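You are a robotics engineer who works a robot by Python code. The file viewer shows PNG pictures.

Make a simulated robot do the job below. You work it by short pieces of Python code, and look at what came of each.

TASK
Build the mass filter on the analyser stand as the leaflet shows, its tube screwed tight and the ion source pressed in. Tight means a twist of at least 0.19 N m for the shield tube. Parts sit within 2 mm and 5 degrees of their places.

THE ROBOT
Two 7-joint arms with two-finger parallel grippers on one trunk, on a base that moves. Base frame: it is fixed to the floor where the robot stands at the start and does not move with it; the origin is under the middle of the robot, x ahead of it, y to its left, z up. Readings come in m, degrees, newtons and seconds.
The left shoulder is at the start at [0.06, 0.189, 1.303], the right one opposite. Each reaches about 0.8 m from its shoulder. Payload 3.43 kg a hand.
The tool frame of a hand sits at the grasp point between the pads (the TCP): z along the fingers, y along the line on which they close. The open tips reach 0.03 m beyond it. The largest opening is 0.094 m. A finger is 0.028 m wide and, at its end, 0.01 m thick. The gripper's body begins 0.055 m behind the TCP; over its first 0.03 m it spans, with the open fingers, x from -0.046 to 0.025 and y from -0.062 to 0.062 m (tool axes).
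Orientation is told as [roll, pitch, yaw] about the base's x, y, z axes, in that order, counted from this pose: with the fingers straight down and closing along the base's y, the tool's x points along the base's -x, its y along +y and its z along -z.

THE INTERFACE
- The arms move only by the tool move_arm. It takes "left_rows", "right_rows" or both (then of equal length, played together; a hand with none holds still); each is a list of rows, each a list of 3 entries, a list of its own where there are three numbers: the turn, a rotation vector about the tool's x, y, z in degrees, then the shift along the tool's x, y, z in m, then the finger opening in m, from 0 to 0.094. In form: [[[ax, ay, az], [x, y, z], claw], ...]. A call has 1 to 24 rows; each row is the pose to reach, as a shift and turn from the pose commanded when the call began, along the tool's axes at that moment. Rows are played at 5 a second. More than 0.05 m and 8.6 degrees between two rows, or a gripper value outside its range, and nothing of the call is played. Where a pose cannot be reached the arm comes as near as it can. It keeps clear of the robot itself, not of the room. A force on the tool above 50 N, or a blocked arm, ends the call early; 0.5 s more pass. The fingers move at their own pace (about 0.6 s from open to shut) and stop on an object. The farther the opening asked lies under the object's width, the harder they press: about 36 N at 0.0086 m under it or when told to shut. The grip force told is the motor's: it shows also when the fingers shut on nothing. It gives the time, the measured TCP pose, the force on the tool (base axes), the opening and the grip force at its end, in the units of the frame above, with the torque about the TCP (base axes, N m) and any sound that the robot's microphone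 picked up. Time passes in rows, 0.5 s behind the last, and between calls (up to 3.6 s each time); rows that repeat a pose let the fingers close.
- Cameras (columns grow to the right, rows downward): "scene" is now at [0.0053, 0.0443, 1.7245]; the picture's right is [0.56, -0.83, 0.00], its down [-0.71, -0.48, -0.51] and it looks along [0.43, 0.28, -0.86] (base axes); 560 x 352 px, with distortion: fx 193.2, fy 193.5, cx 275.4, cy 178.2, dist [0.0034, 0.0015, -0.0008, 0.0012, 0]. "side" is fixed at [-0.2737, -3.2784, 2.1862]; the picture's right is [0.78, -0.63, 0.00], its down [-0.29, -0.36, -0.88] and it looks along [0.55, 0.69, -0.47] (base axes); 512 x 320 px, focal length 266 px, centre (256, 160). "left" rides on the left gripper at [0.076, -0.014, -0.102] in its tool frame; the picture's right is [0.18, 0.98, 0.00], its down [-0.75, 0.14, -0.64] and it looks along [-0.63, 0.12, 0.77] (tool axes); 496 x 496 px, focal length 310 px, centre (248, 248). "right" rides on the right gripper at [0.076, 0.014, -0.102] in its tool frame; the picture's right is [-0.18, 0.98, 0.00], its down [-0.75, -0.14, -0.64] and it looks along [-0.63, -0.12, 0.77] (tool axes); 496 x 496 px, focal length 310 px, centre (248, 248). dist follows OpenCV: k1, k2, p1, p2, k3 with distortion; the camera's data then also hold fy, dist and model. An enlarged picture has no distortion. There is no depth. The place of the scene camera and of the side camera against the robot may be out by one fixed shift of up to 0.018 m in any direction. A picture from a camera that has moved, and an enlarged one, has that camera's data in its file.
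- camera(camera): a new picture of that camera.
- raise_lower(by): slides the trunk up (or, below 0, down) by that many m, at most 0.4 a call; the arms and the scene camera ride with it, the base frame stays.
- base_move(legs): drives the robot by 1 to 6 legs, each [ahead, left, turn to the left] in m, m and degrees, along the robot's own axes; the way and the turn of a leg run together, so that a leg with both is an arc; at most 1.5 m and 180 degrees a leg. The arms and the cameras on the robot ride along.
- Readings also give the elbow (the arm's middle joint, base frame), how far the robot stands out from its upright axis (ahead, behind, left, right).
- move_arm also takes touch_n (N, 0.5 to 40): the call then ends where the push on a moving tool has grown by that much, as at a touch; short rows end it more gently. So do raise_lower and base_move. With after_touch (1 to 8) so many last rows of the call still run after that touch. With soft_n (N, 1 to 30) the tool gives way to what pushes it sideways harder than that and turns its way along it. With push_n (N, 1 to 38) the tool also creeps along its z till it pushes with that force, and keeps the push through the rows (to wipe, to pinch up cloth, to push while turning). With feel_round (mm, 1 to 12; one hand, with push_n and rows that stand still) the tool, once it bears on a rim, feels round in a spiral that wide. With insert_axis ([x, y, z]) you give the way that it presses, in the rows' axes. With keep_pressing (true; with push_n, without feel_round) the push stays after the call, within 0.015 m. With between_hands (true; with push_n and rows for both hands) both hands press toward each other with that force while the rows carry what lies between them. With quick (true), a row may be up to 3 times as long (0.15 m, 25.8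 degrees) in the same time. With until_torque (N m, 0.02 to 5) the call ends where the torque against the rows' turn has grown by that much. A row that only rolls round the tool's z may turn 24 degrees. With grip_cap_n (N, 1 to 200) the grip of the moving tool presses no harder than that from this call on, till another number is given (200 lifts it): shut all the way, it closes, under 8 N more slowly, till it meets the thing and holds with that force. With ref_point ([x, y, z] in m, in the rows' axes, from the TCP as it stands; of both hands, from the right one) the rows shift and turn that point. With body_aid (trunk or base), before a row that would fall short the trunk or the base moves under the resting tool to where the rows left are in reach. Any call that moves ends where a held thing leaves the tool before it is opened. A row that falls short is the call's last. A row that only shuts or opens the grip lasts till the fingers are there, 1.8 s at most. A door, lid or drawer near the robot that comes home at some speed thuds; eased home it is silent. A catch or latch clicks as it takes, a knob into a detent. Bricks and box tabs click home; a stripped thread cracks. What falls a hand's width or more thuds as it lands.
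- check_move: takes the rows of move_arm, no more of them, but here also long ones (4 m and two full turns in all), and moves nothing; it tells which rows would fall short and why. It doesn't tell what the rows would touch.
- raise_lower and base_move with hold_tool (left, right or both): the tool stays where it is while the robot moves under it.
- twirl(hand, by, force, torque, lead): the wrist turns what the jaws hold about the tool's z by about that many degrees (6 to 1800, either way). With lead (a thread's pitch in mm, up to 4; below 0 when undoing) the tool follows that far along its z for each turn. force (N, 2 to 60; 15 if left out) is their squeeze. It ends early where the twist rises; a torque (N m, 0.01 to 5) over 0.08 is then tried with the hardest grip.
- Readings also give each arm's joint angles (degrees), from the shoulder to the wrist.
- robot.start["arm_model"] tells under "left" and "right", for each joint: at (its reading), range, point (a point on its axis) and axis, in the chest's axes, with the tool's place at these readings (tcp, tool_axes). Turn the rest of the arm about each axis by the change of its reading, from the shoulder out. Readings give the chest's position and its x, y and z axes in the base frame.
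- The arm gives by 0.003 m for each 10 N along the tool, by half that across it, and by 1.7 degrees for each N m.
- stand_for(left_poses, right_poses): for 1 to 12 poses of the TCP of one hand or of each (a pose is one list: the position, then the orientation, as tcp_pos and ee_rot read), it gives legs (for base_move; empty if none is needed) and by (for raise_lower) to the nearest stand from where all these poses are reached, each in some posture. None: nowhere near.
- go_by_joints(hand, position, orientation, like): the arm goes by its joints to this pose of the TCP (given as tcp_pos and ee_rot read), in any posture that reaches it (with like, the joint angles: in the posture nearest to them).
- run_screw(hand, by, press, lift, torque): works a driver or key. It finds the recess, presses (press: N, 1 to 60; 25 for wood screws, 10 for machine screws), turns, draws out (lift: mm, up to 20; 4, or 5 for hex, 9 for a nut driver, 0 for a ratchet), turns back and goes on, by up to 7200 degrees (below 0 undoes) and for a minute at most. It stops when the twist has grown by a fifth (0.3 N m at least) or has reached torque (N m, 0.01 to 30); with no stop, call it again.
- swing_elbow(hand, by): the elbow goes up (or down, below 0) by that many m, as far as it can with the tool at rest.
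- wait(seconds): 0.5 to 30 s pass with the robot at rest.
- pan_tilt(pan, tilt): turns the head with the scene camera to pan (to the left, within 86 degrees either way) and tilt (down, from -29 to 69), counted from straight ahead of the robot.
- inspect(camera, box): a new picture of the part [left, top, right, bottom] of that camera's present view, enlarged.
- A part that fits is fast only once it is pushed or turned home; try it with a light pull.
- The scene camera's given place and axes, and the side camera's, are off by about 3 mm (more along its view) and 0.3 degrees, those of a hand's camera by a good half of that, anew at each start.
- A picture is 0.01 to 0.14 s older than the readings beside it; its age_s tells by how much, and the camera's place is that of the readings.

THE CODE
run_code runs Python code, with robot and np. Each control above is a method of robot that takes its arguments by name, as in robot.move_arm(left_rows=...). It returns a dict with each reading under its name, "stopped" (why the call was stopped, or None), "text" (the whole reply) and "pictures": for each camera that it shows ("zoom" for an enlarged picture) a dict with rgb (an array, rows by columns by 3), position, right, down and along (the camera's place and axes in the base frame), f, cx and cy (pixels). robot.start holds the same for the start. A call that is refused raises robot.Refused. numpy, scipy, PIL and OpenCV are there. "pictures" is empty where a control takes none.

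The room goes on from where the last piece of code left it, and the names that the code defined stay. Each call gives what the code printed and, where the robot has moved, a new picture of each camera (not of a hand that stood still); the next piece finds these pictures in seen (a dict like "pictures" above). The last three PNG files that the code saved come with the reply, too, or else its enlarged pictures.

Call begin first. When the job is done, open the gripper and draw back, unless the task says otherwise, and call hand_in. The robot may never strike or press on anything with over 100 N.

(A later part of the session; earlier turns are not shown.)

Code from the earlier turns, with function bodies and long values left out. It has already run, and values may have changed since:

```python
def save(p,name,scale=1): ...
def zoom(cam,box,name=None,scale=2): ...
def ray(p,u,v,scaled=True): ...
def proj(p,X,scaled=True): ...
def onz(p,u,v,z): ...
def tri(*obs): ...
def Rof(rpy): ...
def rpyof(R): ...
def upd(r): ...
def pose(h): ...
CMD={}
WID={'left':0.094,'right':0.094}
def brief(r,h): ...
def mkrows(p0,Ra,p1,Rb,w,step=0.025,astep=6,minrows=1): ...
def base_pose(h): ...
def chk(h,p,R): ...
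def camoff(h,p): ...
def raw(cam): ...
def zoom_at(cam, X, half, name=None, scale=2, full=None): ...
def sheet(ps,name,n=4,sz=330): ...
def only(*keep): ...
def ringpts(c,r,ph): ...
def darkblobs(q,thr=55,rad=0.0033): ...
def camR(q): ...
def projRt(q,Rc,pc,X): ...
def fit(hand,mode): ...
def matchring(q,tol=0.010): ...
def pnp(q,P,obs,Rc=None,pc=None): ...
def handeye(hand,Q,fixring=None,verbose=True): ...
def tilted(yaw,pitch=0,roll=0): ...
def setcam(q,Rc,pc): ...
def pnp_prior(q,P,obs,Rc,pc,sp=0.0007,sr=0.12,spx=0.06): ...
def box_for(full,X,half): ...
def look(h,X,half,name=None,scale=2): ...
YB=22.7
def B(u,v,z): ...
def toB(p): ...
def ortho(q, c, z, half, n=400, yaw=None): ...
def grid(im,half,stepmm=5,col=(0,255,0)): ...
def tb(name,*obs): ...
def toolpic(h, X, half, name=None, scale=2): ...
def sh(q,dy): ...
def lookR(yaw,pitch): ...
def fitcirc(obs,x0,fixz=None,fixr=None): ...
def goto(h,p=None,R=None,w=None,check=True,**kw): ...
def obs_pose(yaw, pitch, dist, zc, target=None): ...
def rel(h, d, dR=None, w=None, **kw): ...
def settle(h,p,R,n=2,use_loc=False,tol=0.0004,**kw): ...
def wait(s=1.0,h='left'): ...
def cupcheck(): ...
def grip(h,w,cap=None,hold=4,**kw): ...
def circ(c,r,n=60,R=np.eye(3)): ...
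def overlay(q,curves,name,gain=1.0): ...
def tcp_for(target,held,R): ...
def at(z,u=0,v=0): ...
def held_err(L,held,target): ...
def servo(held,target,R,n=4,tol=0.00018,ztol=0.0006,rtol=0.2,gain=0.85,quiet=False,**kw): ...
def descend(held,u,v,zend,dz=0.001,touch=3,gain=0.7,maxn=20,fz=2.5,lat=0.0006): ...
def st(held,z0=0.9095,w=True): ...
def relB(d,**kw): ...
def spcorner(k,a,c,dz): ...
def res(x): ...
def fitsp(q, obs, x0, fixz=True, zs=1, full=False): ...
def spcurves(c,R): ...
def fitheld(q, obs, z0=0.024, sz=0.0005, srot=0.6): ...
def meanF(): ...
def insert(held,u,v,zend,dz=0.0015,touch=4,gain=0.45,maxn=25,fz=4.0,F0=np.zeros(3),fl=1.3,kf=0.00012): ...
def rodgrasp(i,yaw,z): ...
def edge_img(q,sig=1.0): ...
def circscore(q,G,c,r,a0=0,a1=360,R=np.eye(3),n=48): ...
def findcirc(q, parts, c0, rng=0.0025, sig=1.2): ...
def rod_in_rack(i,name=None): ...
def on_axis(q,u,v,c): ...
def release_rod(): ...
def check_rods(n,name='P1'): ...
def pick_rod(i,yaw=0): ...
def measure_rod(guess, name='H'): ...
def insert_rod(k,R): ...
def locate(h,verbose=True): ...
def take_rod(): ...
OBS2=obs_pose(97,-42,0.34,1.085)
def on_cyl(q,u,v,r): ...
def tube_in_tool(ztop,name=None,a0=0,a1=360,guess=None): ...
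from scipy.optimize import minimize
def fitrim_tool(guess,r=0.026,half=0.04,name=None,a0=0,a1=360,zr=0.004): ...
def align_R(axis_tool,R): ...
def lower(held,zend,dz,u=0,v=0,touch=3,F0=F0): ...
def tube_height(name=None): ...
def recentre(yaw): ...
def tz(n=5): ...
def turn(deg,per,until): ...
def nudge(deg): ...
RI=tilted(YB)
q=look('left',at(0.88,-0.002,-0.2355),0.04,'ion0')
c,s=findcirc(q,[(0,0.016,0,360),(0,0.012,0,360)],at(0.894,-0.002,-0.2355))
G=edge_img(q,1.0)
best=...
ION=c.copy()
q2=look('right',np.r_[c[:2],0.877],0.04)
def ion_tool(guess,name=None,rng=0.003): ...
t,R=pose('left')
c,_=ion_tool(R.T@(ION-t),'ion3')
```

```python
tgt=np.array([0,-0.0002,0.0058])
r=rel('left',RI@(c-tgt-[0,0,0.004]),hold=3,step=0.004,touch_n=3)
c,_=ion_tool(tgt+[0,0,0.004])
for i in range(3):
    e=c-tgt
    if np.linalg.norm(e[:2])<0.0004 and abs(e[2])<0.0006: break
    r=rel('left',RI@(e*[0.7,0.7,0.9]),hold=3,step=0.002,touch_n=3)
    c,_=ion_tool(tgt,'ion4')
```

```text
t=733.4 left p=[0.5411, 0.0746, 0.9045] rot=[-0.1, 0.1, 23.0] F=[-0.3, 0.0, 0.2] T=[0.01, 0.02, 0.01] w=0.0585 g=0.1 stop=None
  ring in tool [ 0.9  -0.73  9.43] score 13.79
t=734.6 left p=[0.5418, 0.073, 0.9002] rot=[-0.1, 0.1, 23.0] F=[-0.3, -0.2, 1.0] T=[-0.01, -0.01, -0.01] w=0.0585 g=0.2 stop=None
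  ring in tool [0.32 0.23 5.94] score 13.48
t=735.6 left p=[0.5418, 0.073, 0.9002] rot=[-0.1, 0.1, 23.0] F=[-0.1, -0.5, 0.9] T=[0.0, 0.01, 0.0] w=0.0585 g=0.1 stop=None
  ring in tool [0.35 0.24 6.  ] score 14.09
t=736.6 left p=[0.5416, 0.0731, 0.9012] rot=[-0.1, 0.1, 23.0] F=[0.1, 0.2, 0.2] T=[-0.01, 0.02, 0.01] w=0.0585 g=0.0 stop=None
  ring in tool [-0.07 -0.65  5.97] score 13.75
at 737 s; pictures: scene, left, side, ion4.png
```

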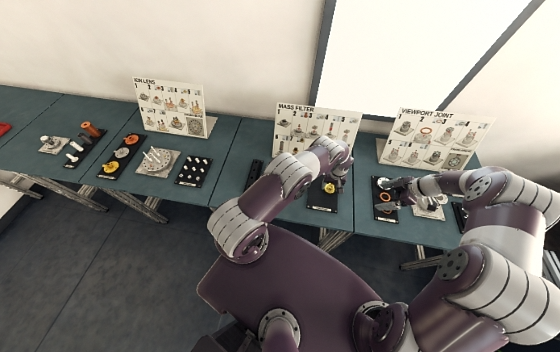

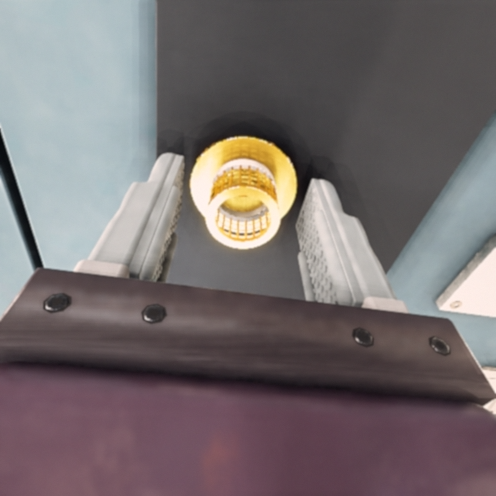

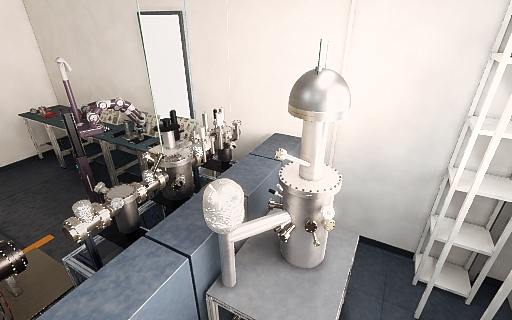

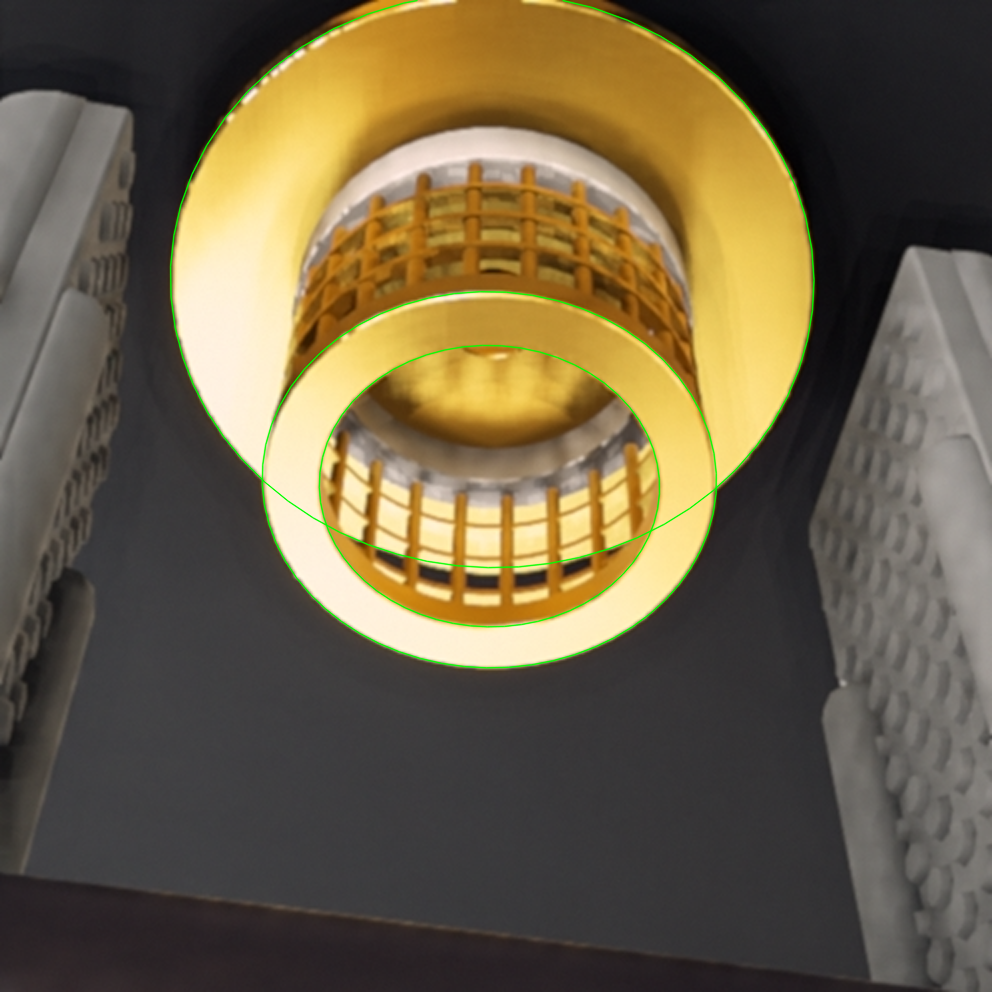

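```python
r=grip('left',0.040,cap=12,hold=3)
r=grip('left',0.0,cap=12,hold=7)
c,_=ion_tool(tgt)
r=wait(1.0); print(meanF())
r=rel('left',[0,0,0.03],hold=3,step=0.005)
r=wait(1.5); print(meanF())
cI,qh=ion_tool(c,'ion5')
```

```text
t=738.4 left p=[0.5416, 0.0733, 0.9009] rot=[-0.2, 0.0, 22.9] F=[-0.2, 0.2, -0.4] T=[-0.01, -0.02, -0.01] w=0.0404 g=0.1 stop=None
t=740.6 left p=[0.5418, 0.0735, 0.9008] rot=[0.0, 0.1, 22.9] F=[0.8, -0.4, 0.2] T=[0.02, -0.04, -0.01] w=0.032 g=10.3 stop=None
  ring in tool [ 0.07 -0.17  5.52] score 12.03
t=741.6 left p=[0.5418, 0.0735, 0.9008] rot=[0.0, 0.1, 22.9] F=[0.2, 0.3, 0.6] T=[-0.02, -0.01, 0.0] w=0.032 g=10.1 stop=None
[ 0.42  0.18 -0.03]
t=743.5 left p=[0.5411, 0.0725, 0.9309] rot=[0.0, 0.2, 22.9] F=[-0.1, 0.6, -1.4] T=[0.03, 0.0, 0.0] w=0.032 g=10.2 stop=None
t=745.0 left p=[0.5409, 0.0725, 0.9309] rot=[0.0, 0.2, 22.9] F=[0.2, -0.2, -0.9] T=[0.0, 0.03, 0.02] w=0.032 g=10.1 stop=None
[-0.02  0.03 -0.82]
  ring in tool [ 0.02 -0.2   5.6 ] score 11.63
at 745 s; pictures: scene, left, side, ion5.png
```

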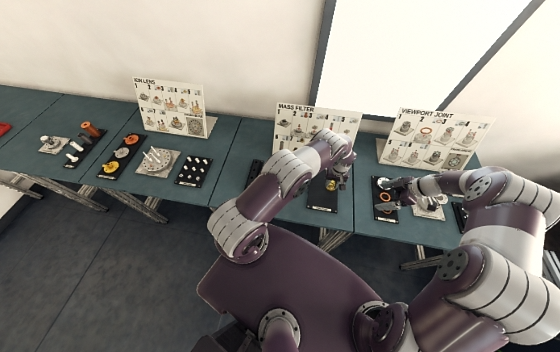

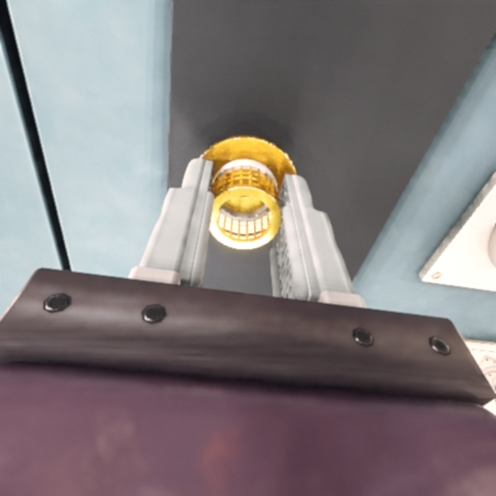

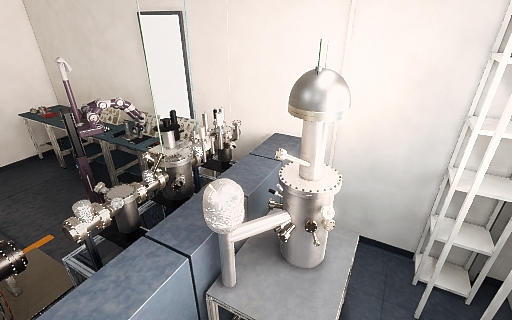

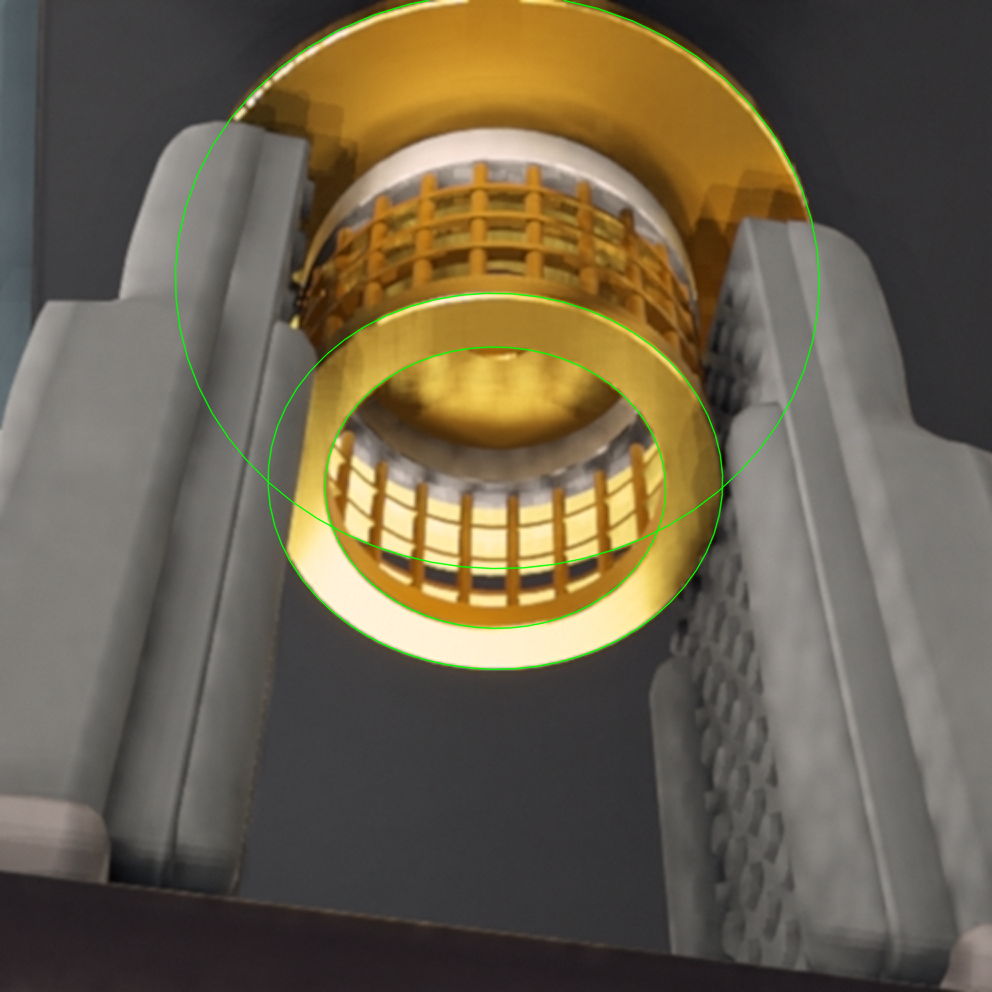

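```python
heldI=cI+[0,0,0.035]
r=goto('left',np.r_[ION[:2],1.13],RI,step=0.02,hold=1)
r=goto('left',at(1.13),RI,step=0.018,hold=3)
c2,_=ion_tool(cI)
OBS3=(OBS2[0]+[0,0.0,0.055],OBS2[1])
r=goto('right',*OBS3,hold=3)
L=locate('left'); print(toB(L['t']+L['R']@heldI)*1000)
q=look('right',at(1.075),0.05,'side1')
```

```text
t=747.6 left p=[0.5418, 0.0756, 1.1286] rot=[-0.1, 0.0, 22.9] F=[0.4, -0.8, -0.9] T=[0.01, 0.03, 0.0] w=0.032 g=10.4 stop=None
t=751.0 left p=[0.45, 0.2924, 1.1287] rot=[-0.1, 0.1, 22.9] F=[0.7, -0.3, -1.2] T=[0.01, 0.0, 0.02] w=0.032 g=10.7 stop=None
  ring in tool [-0.   -0.27  5.6 ] score 9.50
t=753.5 right p=[0.4894, 0.0768, 1.1159] rot=[-0.3, -42.0, 97.4] F=[0.9, 0.4, -0.2] T=[-0.02, -0.01, 0.02] w=0.0942 g=0.1 stop=None
 loc left: n=5 e=0.011 tcp=[ 449.9  292.4 1129.3] rpy=[-0.09  0.07 22.76] (read [ 449.6  292.4 1129.1])
[  -1.2665    2.2964 1088.7039]
at 754 s; pictures: scene, right, left, side, side1.png
```

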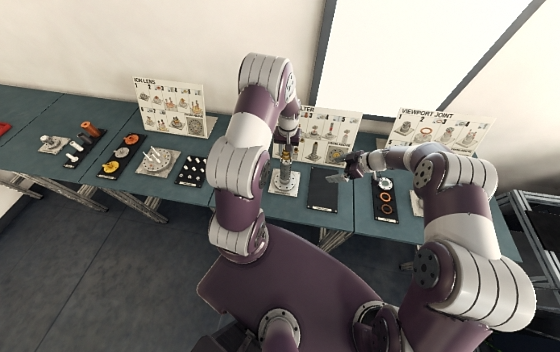

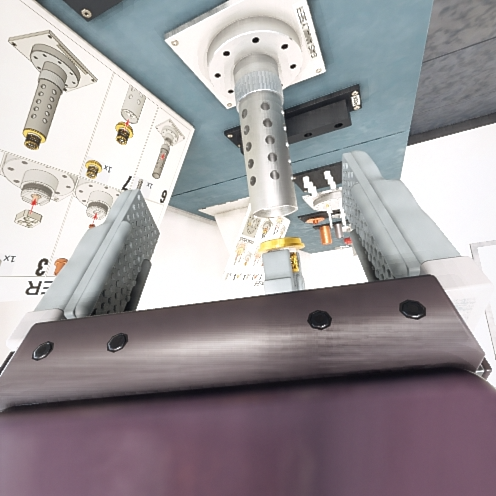

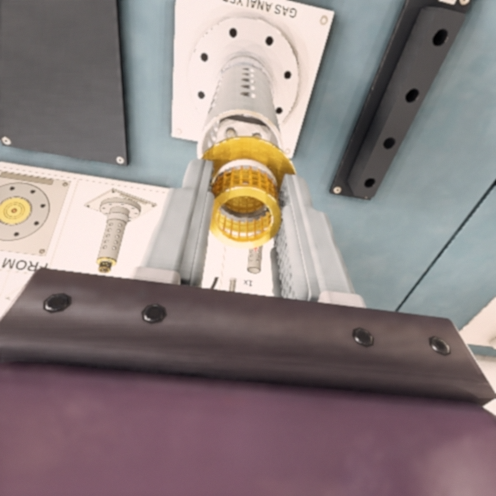

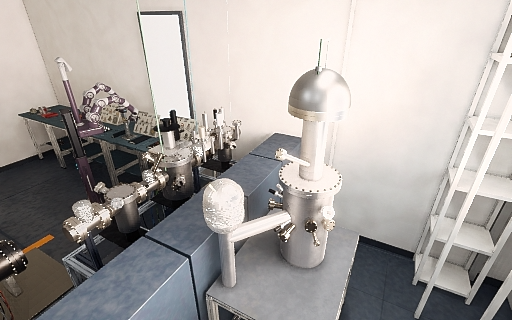

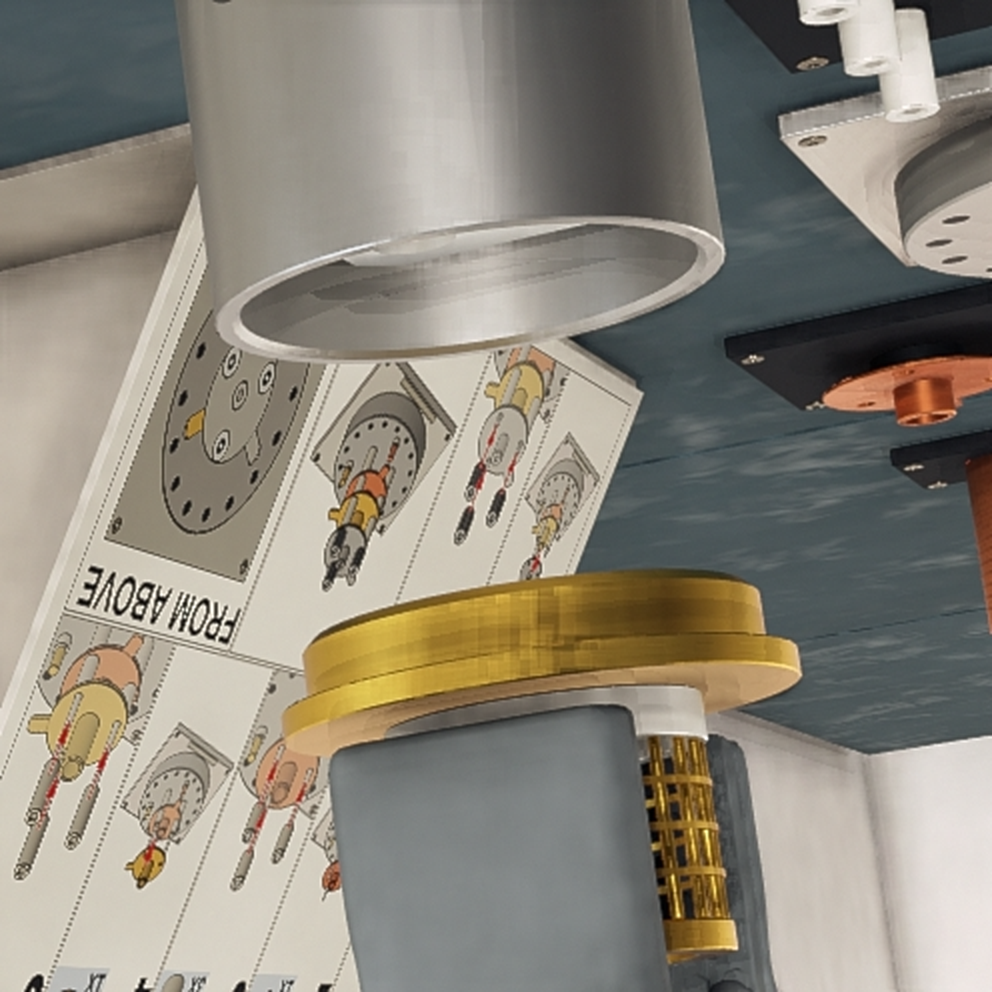

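```python
def side(name,z=1.056,half=0.04,curves=()):
    q=look('right',at(z),half); im=overlay(q,list(curves),name); save(np.ascontiguousarray(im[::-1,::-1]),name+'.png'); return q
L=servo(heldI,at(1.068),RI,n=2,tol=0.0005,ztol=0.001,rtol=0.3,touch_n=3)
L=servo(heldI,at(1.0575),RI,n=5,tol=0.00025,ztol=0.0007,rtol=0.25,gain=0.65,touch_n=3)
X,FI0=st(heldI)
q=side('side2',curves=[circ(at(1.054),0.026),(circ(X+[0,0,0.009],0.026),(255,0,0))])
```

```text
n=5 err uvz [-1.2665  2.2964 20.7039] rot [-0.0916  0.0713  0.056 ] F [-0.4, 0.5, -1.4]
  n=5 err uvz [ 1.6086 -1.4943  0.8012] rot [-0.1017  0.1386  0.0389] F [0.4, -0.4, -0.7]
  n=5 err uvz [ 0.1137 -0.3453 -0.4387] rot [-0.0793  0.1308  0.0599] F [-0.1, 0.0, -1.5]
  n=5 err uvz [ 0.1137 -0.3453 10.0613] rot [-0.0793  0.1308  0.0599] F [-0.1, 0.0, -1.5]
  n=5 err uvz [-1.2979 -0.3325 -0.2572] rot [-0.0729  0.1321  0.0613] F [0.0, 1.1, -1.2]
  n=5 err uvz [-0.0876  0.1548 -0.1246] rot [-0.0985  0.1867  0.0598] F [0.2, -0.8, -0.7]
  n=5 held uvz [  -0.08    0.15 1057.45] rpy [-0.11  0.2  22.76] F [ 0.1 -0.  -0.8] T [-0.04  0.04  0.05] w 0.032
at 760 s; pictures: scene, left, side, side2.png
```

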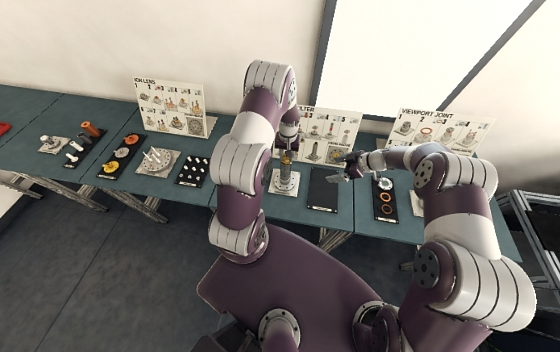

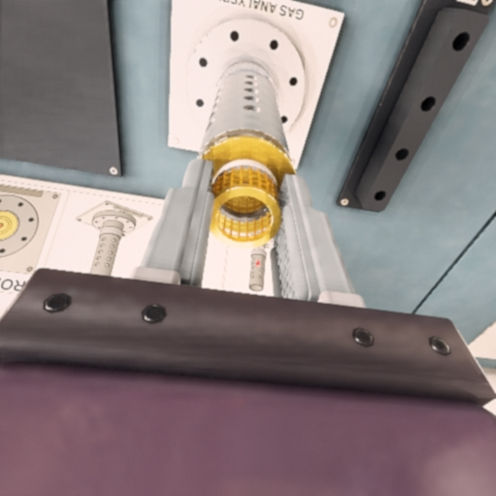

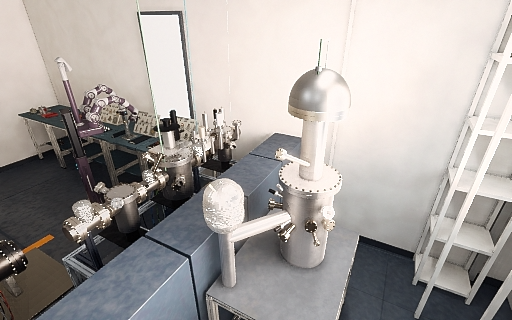

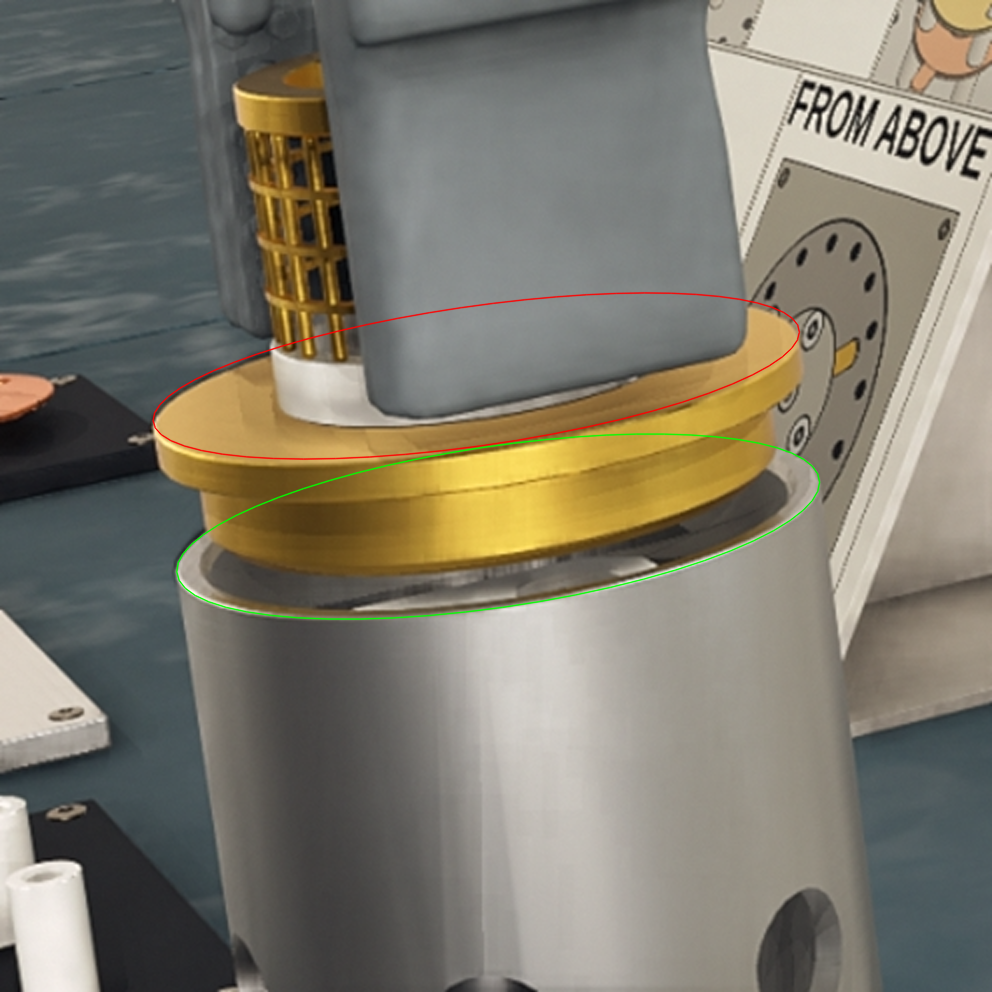

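```python
L=insert(heldI,0,0,1.0478,dz=0.0012,F0=FI0,fz=4.0,maxn=14)
X,F=st(heldI)
c3,_=ion_tool(cI)
q=side('side3')
```

```text
n=5 uvz [  -0.08    0.15 1057.45] rpy [-0.11  0.2  22.76] F [0. 0. 0.]
  n=5 uvz [   0.34    0.35 1057.03] rpy [-0.11  0.19 22.76] F [-0.2  0.2 -0.1]
  n=5 uvz [   1.1     0.71 1056.2 ] rpy [-0.08  0.16 22.76] F [-0.3 -0.1 -0.2]
  n=5 uvz [   0.09   -0.42 1055.35] rpy [-0.07  0.12 22.76] F [-0.4  0.1  0. ]
  n=5 uvz [  -1.2    -0.89 1054.04] rpy [-0.14  0.04 22.77] F [0.9 0.2 1. ]
  n=5 uvz [  -0.37   -0.38 1052.08] rpy [-0.1   0.1  22.75] F [-0.   0.1  0.3]
  n=5 uvz [   0.08   -0.25 1050.66] rpy [-0.08  0.09 22.75] F [-0.2 -0.1  0.2]
  n=5 uvz [  -0.36    0.42 1050.12] rpy [-0.08  0.09 22.75] F [-0.1  0.  -0. ]
  n=5 uvz [   0.55    0.31 1049.14] rpy [-0.16  0.21 22.76] F [-0.8 -0.2  0.5]
  touch
  n=5 uvz [  -0.38   -0.22 1048.62] rpy [-0.07  0.11 22.77] F [-1.7 -0.2  1.2]
  n=5 uvz [  -0.37   -0.21 1048.62] rpy [-0.07  0.11 22.77] F [-1.7 -0.2  0.4]
  n=5 uvz [  -0.35   -0.22 1048.6 ] rpy [-0.07  0.11 22.77] F [-1.6  0.   3.7]
  touch
  n=5 uvz [  -0.39   -0.24 1048.63] rpy [-0.06  0.11 22.77] F [-1.8 -0.1  1.2]
  n=5 uvz [  -0.39   -0.23 1048.62] rpy [-0.07  0.11 22.77] F [-1.7 -0.3  0.8]
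  n=5 held uvz [  -0.38   -0.22 1048.63] rpy [-0.07  0.11 22.77] F [-1.5 -0.2 -0.2] T [-0.01  0.04  0.  ] w 0.032
  ring in tool [-0.01 -0.25  5.58] score 9.26
at 783 s; pictures: scene, left, side, side3.png
```

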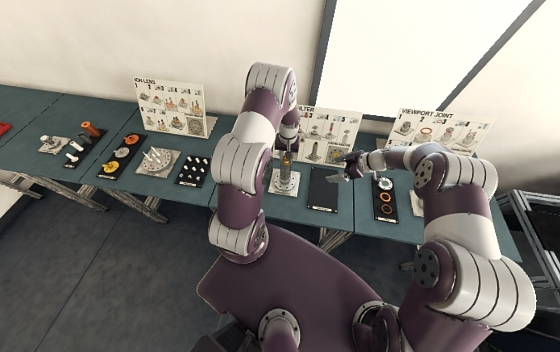

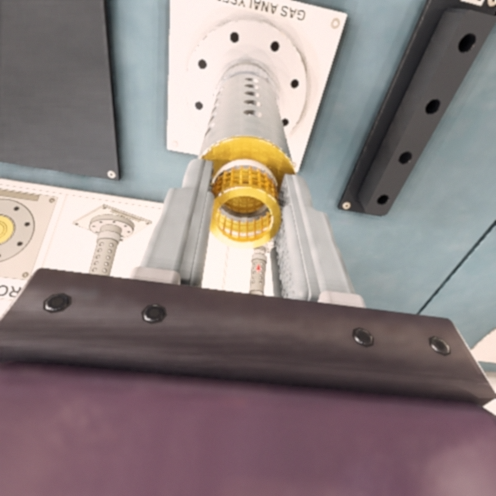

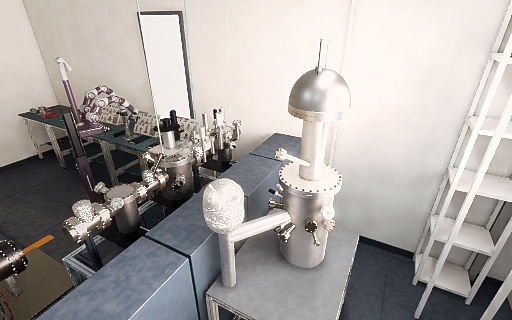

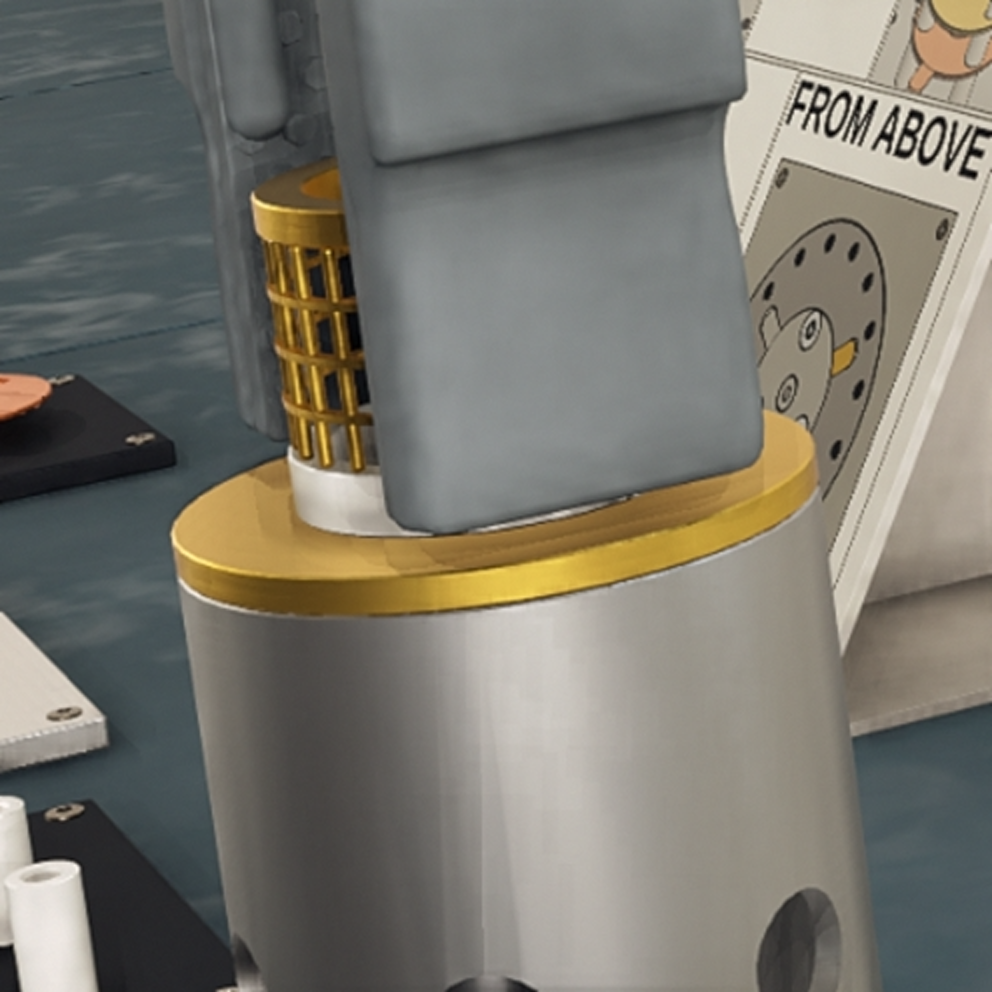

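```python
def press(F,n=12):
    r=upd(robot.move_arm(left_rows=[[[0,0,0],[0,0,0],WID['left']]]*n,push_n=F)); CMD.pop('left',None)
    print(r['text'].split('right_tcp_pos')[0]); print([l for l in r['text'].split('\n') if any(k in l.lower() for k in ('sound','heard','click','push','stop'))]); print([k for k in r if k not in ('text',) and not k.startswith(('left_','right_'))])
    return r
r=press(12)
X,F=st(heldI)
c3,_=ion_tool(cI)
```

```text
clock: 785.1
left_tcp_pos: [0.4533, 0.2912, 1.0888]
left_ee_rot: [-0.1, -0.2, 22.8]
left_force: [-1.6, 1.4, 11.7]
left_mean force: [-1.13, 1.03, 9.64]
left_torque: [-0.01, 0.05, -0.04]
left_width: 0.032
left_grip_force: 10.9
left_joint angles: [14.6, 30.2, 31.4, 88.0, 0.1, 30.3, 8.2]
left_elbow: [0.2882, 0.2472, 1.509]

[]
['stopped', 'clock', "left joints allow a turn about the tool's z of", 'trunk travel left (down, up)', 'robot x, y, heading', 'stands out', 'chest position', 'chest axes', 'head pan, tilt', 'pictures']
  n=5 held uvz [   0.05   -0.08 1046.77] rpy [-0.07 -0.04 22.73] F [-0.7  1.5 12.1] T [0.02 0.02 0.  ] w 0.032
  ring in tool [-0.11 -0.25  3.92] score 9.42
at 786 s; pictures: scene, side, 1600_zoom.png, 1602_zoom.png
```

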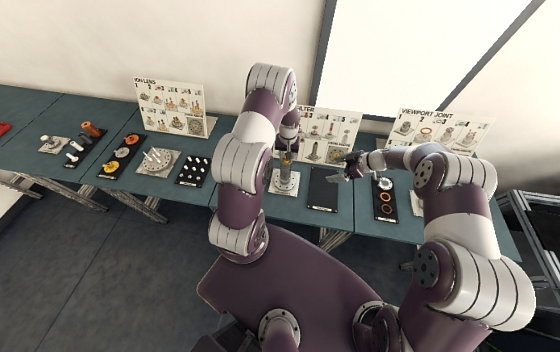

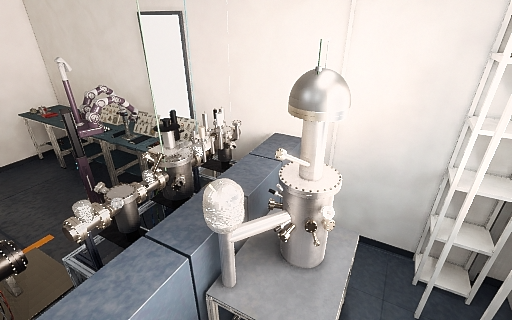

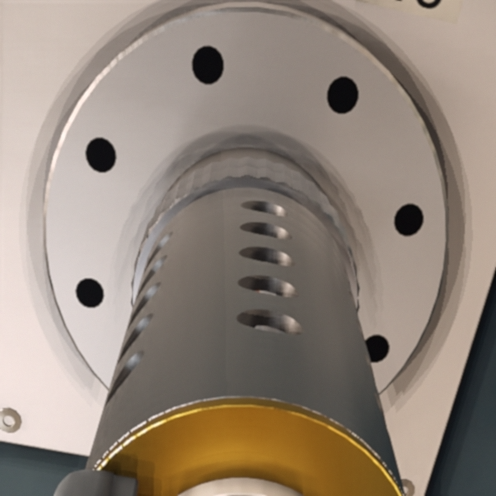

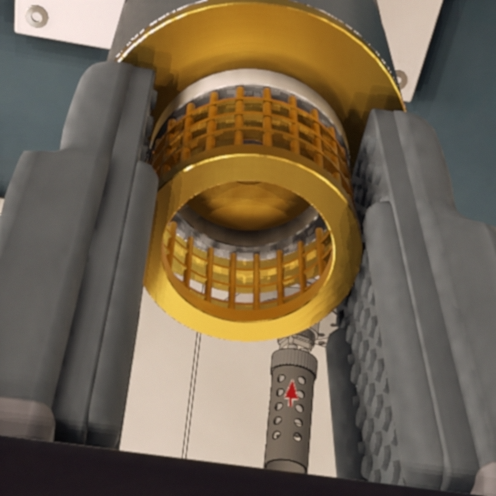

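```python
heldI=c3+[0,0,0.035]
for Fp in (22,32):
    r=press(Fp,14)
    X,F=st(heldI)
c4,_=ion_tool(c3)
q=side('side4')
```

```text
clock: 788.8
left_tcp_pos: [0.4516, 0.2904, 1.0856]
left_ee_rot: [0.0, -0.2, 22.8]
left_force: [-3.5, 1.4, 21.3]
left_mean force: [-2.43, 1.86, 20.21]
left_torque: [0.02, 0.17, -0.01]
left_width: 0.0321
left_grip_force: 10.9
left_joint angles: [14.5, 30.6, 31.3, 87.6, -0.1, 30.3, 8.3]
left_elbow: [0.2886, 0.2468, 1.5065]

[]
['stopped', 'clock', "left joints allow a turn about the tool's z of", 'trunk travel left (down, up)', 'robot x, y, heading', 'stands out', 'chest position', 'chest axes', 'head pan, tilt', 'pictures']
  n=5 held uvz [  -0.03   -0.2  1047.44] rpy [ 0.01 -0.12 22.74] F [-1.7  2.4 21.2] T [0.11 0.14 0.04] w 0.0321
clock: 792.4
left_tcp_pos: [0.4516, 0.2903, 1.0855]
left_ee_rot: [0.0, -0.3, 22.8]
left_force: [-3.1, 3.4, 32.1]
left_mean force: [-3.19, 2.16, 30.27]
left_torque: [-0.03, 0.27, 0.04]
left_width: 0.0321
left_grip_force: 10.7
left_joint angles: [14.6, 30.9, 31.2, 87.3, -0.1, 30.4, 8.3]
left_elbow: [0.2905, 0.2521, 1.507]

[]
['stopped', 'clock', "left joints allow a turn about the tool's z of", 'trunk travel left (down, up)', 'robot x, y, heading', 'stands out', 'chest position', 'chest axes', 'head pan, tilt', 'pictures']
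  n=5 held uvz [  -0.22   -0.34 1047.42] rpy [ 0.05 -0.24 22.74] F [-1.9  3.3 32.2] T [0.06 0.22 0.  ] w 0.0321
  ring in tool [-0.19 -0.23  2.94] score 9.34
at 793 s; pictures: scene, side, side4.png
```

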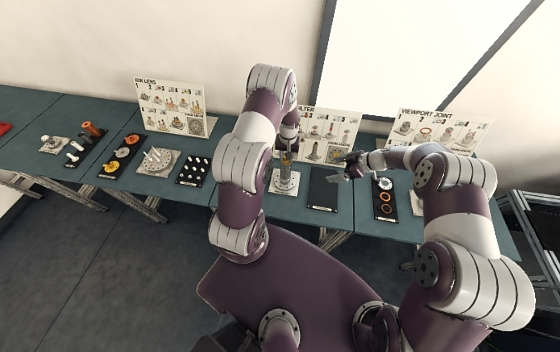

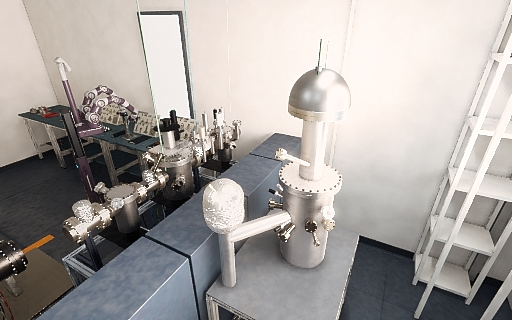

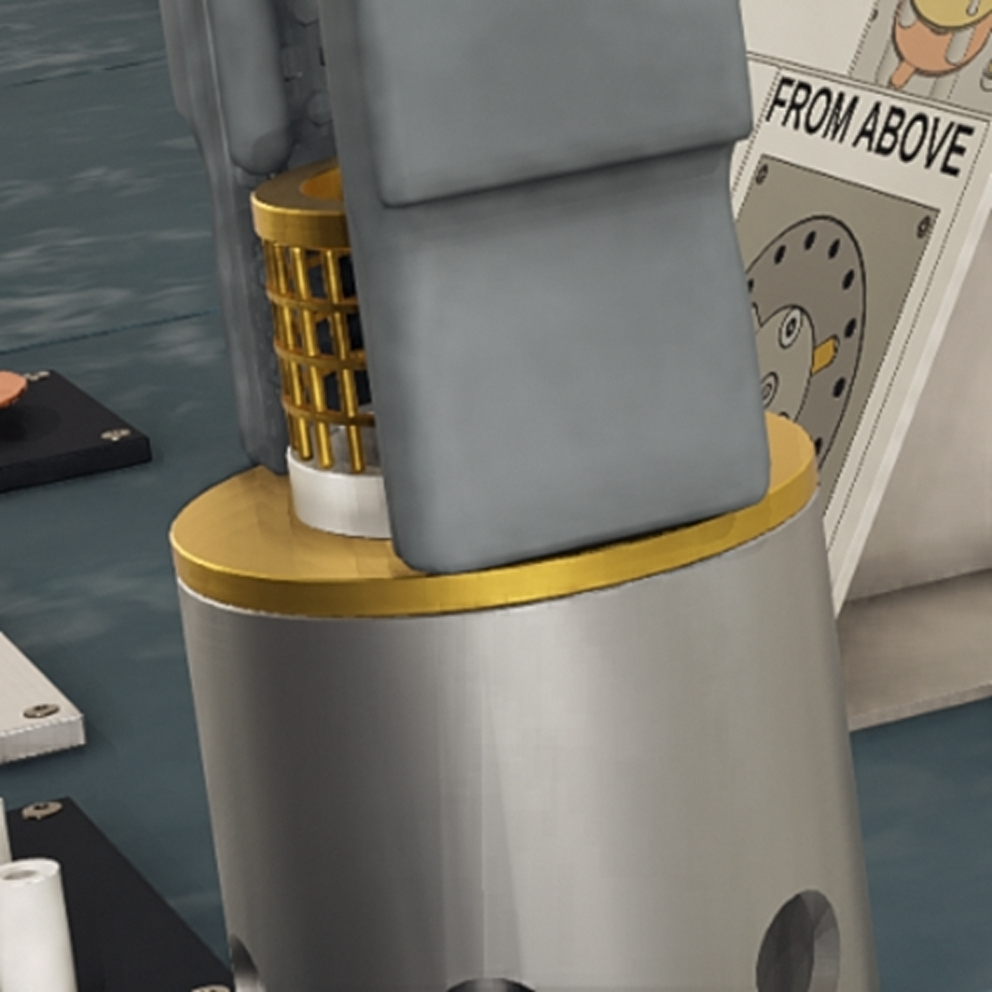

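```python
def up(mm,n=4,**kw):
    rows=[[[0,0,0],[0,0,-mm/1000*min(1,(i+1)/2)],WID['left']] for i in range(n+2)]
    r=upd(robot.move_arm(left_rows=rows,**kw)); CMD.pop('left',None)
    F=np.array(r.get('left_mean force',r['left_force']))
    print('z',r['left_tcp_pos'][2],'F',F,'w',r['left_width'],r['stopped'],[l for l in r['text'].split('\n') if any(k in l.lower() for k in ('sound','heard','click'))]); return F[2]
f=32
while f>4:
    f=up(min(3,max(0.6,(f-2)*0.2)))
heldI=c4+[0,0,0.035]
X,F=st(heldI)
for i in range(8):
    f=up(0.4)
    X,F=st(heldI)
    if F[2]<-3.5 or X[2]>1.0493: break
c5,_=ion_tool(c4)
q=side('side5')
```

```text
z 1.0855 F [-4.5   0.52 25.25] w 0.0321 None []
z 1.0855 F [-3.91  0.36 18.72] w 0.0321 None []
z 1.0856 F [-4.8  -1.18 12.3 ] w 0.0321 None []
z 1.0856 F [-3.79  1.66  7.35] w 0.0321 None []
z 1.0856 F [-3.16  1.56  5.44] w 0.0321 None []
z 1.0856 F [-3.17  1.42  2.92] w 0.0321 None []
  n=5 held uvz [  -0.2    -0.26 1048.46] rpy [ 0.05 -0.01 22.75] F [-2.   2.6  3.1] T [ 0.09 -0.    0.06] w 0.0321
z 1.0856 F [0.55 0.87 0.13] w 0.0321 None []
  n=5 held uvz [  -0.11   -0.28 1048.51] rpy [ 0.02 -0.01 22.76] F [1.7 0.  0.1] T [ 0.05 -0.05 -0.01] w 0.0321
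z 1.0856 F [2.05 0.33 0.42] w 0.032 None []
  n=5 held uvz [  -0.12   -0.27 1048.51] rpy [ 0.02 -0.01 22.73] F [1.9 0.4 0.1] T [ 0.07 -0.06 -0.01] w 0.032
z 1.0856 F [ 1.97  0.13 -2.47] w 0.032 None []
  n=5 held uvz [  -0.14   -0.27 1048.52] rpy [ 0.02 -0.01 22.71] F [ 1.6 -0.4 -2.6] T [ 0.06 -0.02 -0.04] w 0.032
z 1.0856 F [ 1.72  0.18 -2.77] w 0.032 None []
  n=5 held uvz [  -0.14   -0.29 1048.51] rpy [ 0.03 -0.01 22.69] F [ 1.6 -0.3 -2.7] T [ 0.05 -0.03 -0.02] w 0.032
z 1.0856 F [ 0.15  2.77 -2.37] w 0.032 None []
  n=5 held uvz [  -0.24   -0.28 1048.5 ] rpy [ 0.04 -0.03 22.68] F [ 1.   2.6 -2.2] T [ 0.06 -0.01 -0.03] w 0.032
z 1.0856 F [-1.34 -1.32 -6.01] w 0.032 None []
  n=5 held uvz [  -0.15   -0.19 1048.52] rpy [-0.01  0.04 22.69] F [-2.  -1.  -6.4] T [ 0.04  0.   -0.03] w 0.032
  ring in tool [-0.09 -0.25  2.88] score 9.18
at 813 s; pictures: scene, side, side5.png
```

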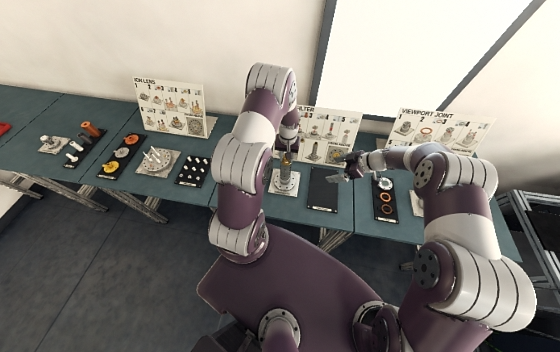

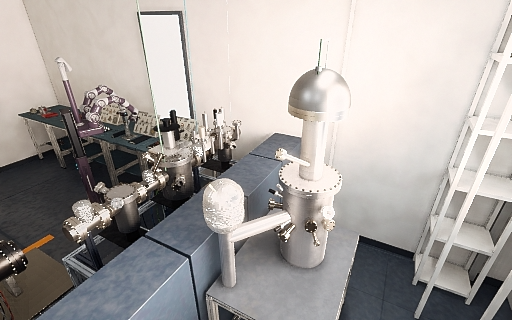

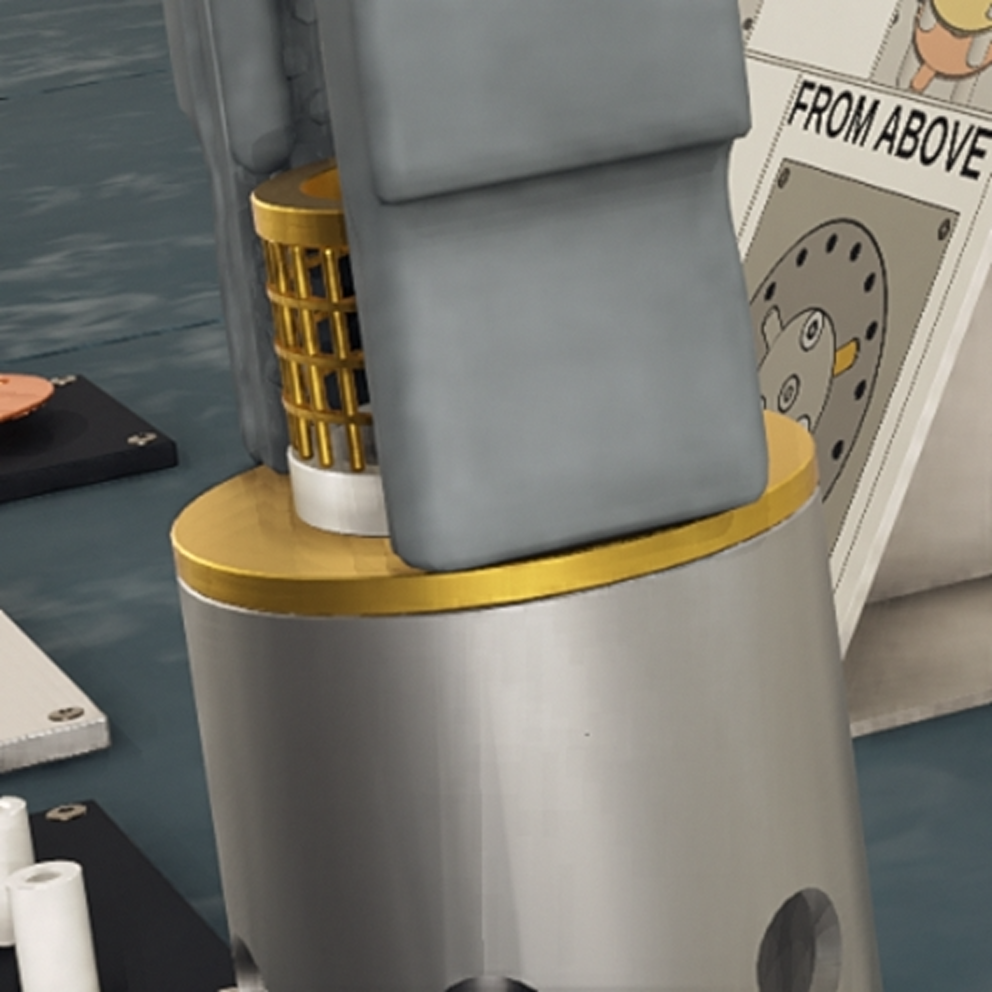

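```python
f=up(-1.0)
r=grip('left',0.06,hold=5)
CMD.pop('left',None)
r=rel('left',[0,0,0.07],step=0.008,hold=3)
L=locate('left')
c6,_=ion_tool(L['R'].T@(at(1.0835)-L['t']),'fin_top')
print('ring top uvz',toB(L['t']+L['R']@c6)*1000)
q=side('fin_side',z=1.06)
X=None
q=look('right',at(0.98),0.12); im=overlay(q,[],'fin_all'); save(np.ascontiguousarray(im[::-1,::-1]),'fin_all.png')
```

```text
z 1.0856 F [-1.93 -1.57 -3.28] w 0.032 None []
t=815.4 left p=[0.4525, 0.2903, 1.0875] rot=[-0.1, 0.0, 22.7] F=[-1.2, 0.2, -0.6] T=[0.0, 0.01, 0.02] w=0.0598 g=0.0 stop=None
t=817.9 left p=[0.4547, 0.2915, 1.157] rot=[-0.1, 0.0, 22.7] F=[-0.7, 0.6, -1.2] T=[-0.02, 0.02, 0.02] w=0.0598 g=0.2 stop=None
 loc left: n=5 e=0.028 tcp=[ 454.3  291.1 1156.8] rpy=[-0.06  0.13 22.71] (read [ 454.7  291.5 1157. ])
  ring in tool [ 2.27  0.35 73.6 ] score 12.34
ring top uvz [  -0.0381   -0.0232 1083.1589]
at 818 s; pictures: scene, left, side, fin_top.png, fin_side.png, fin_all.png
```

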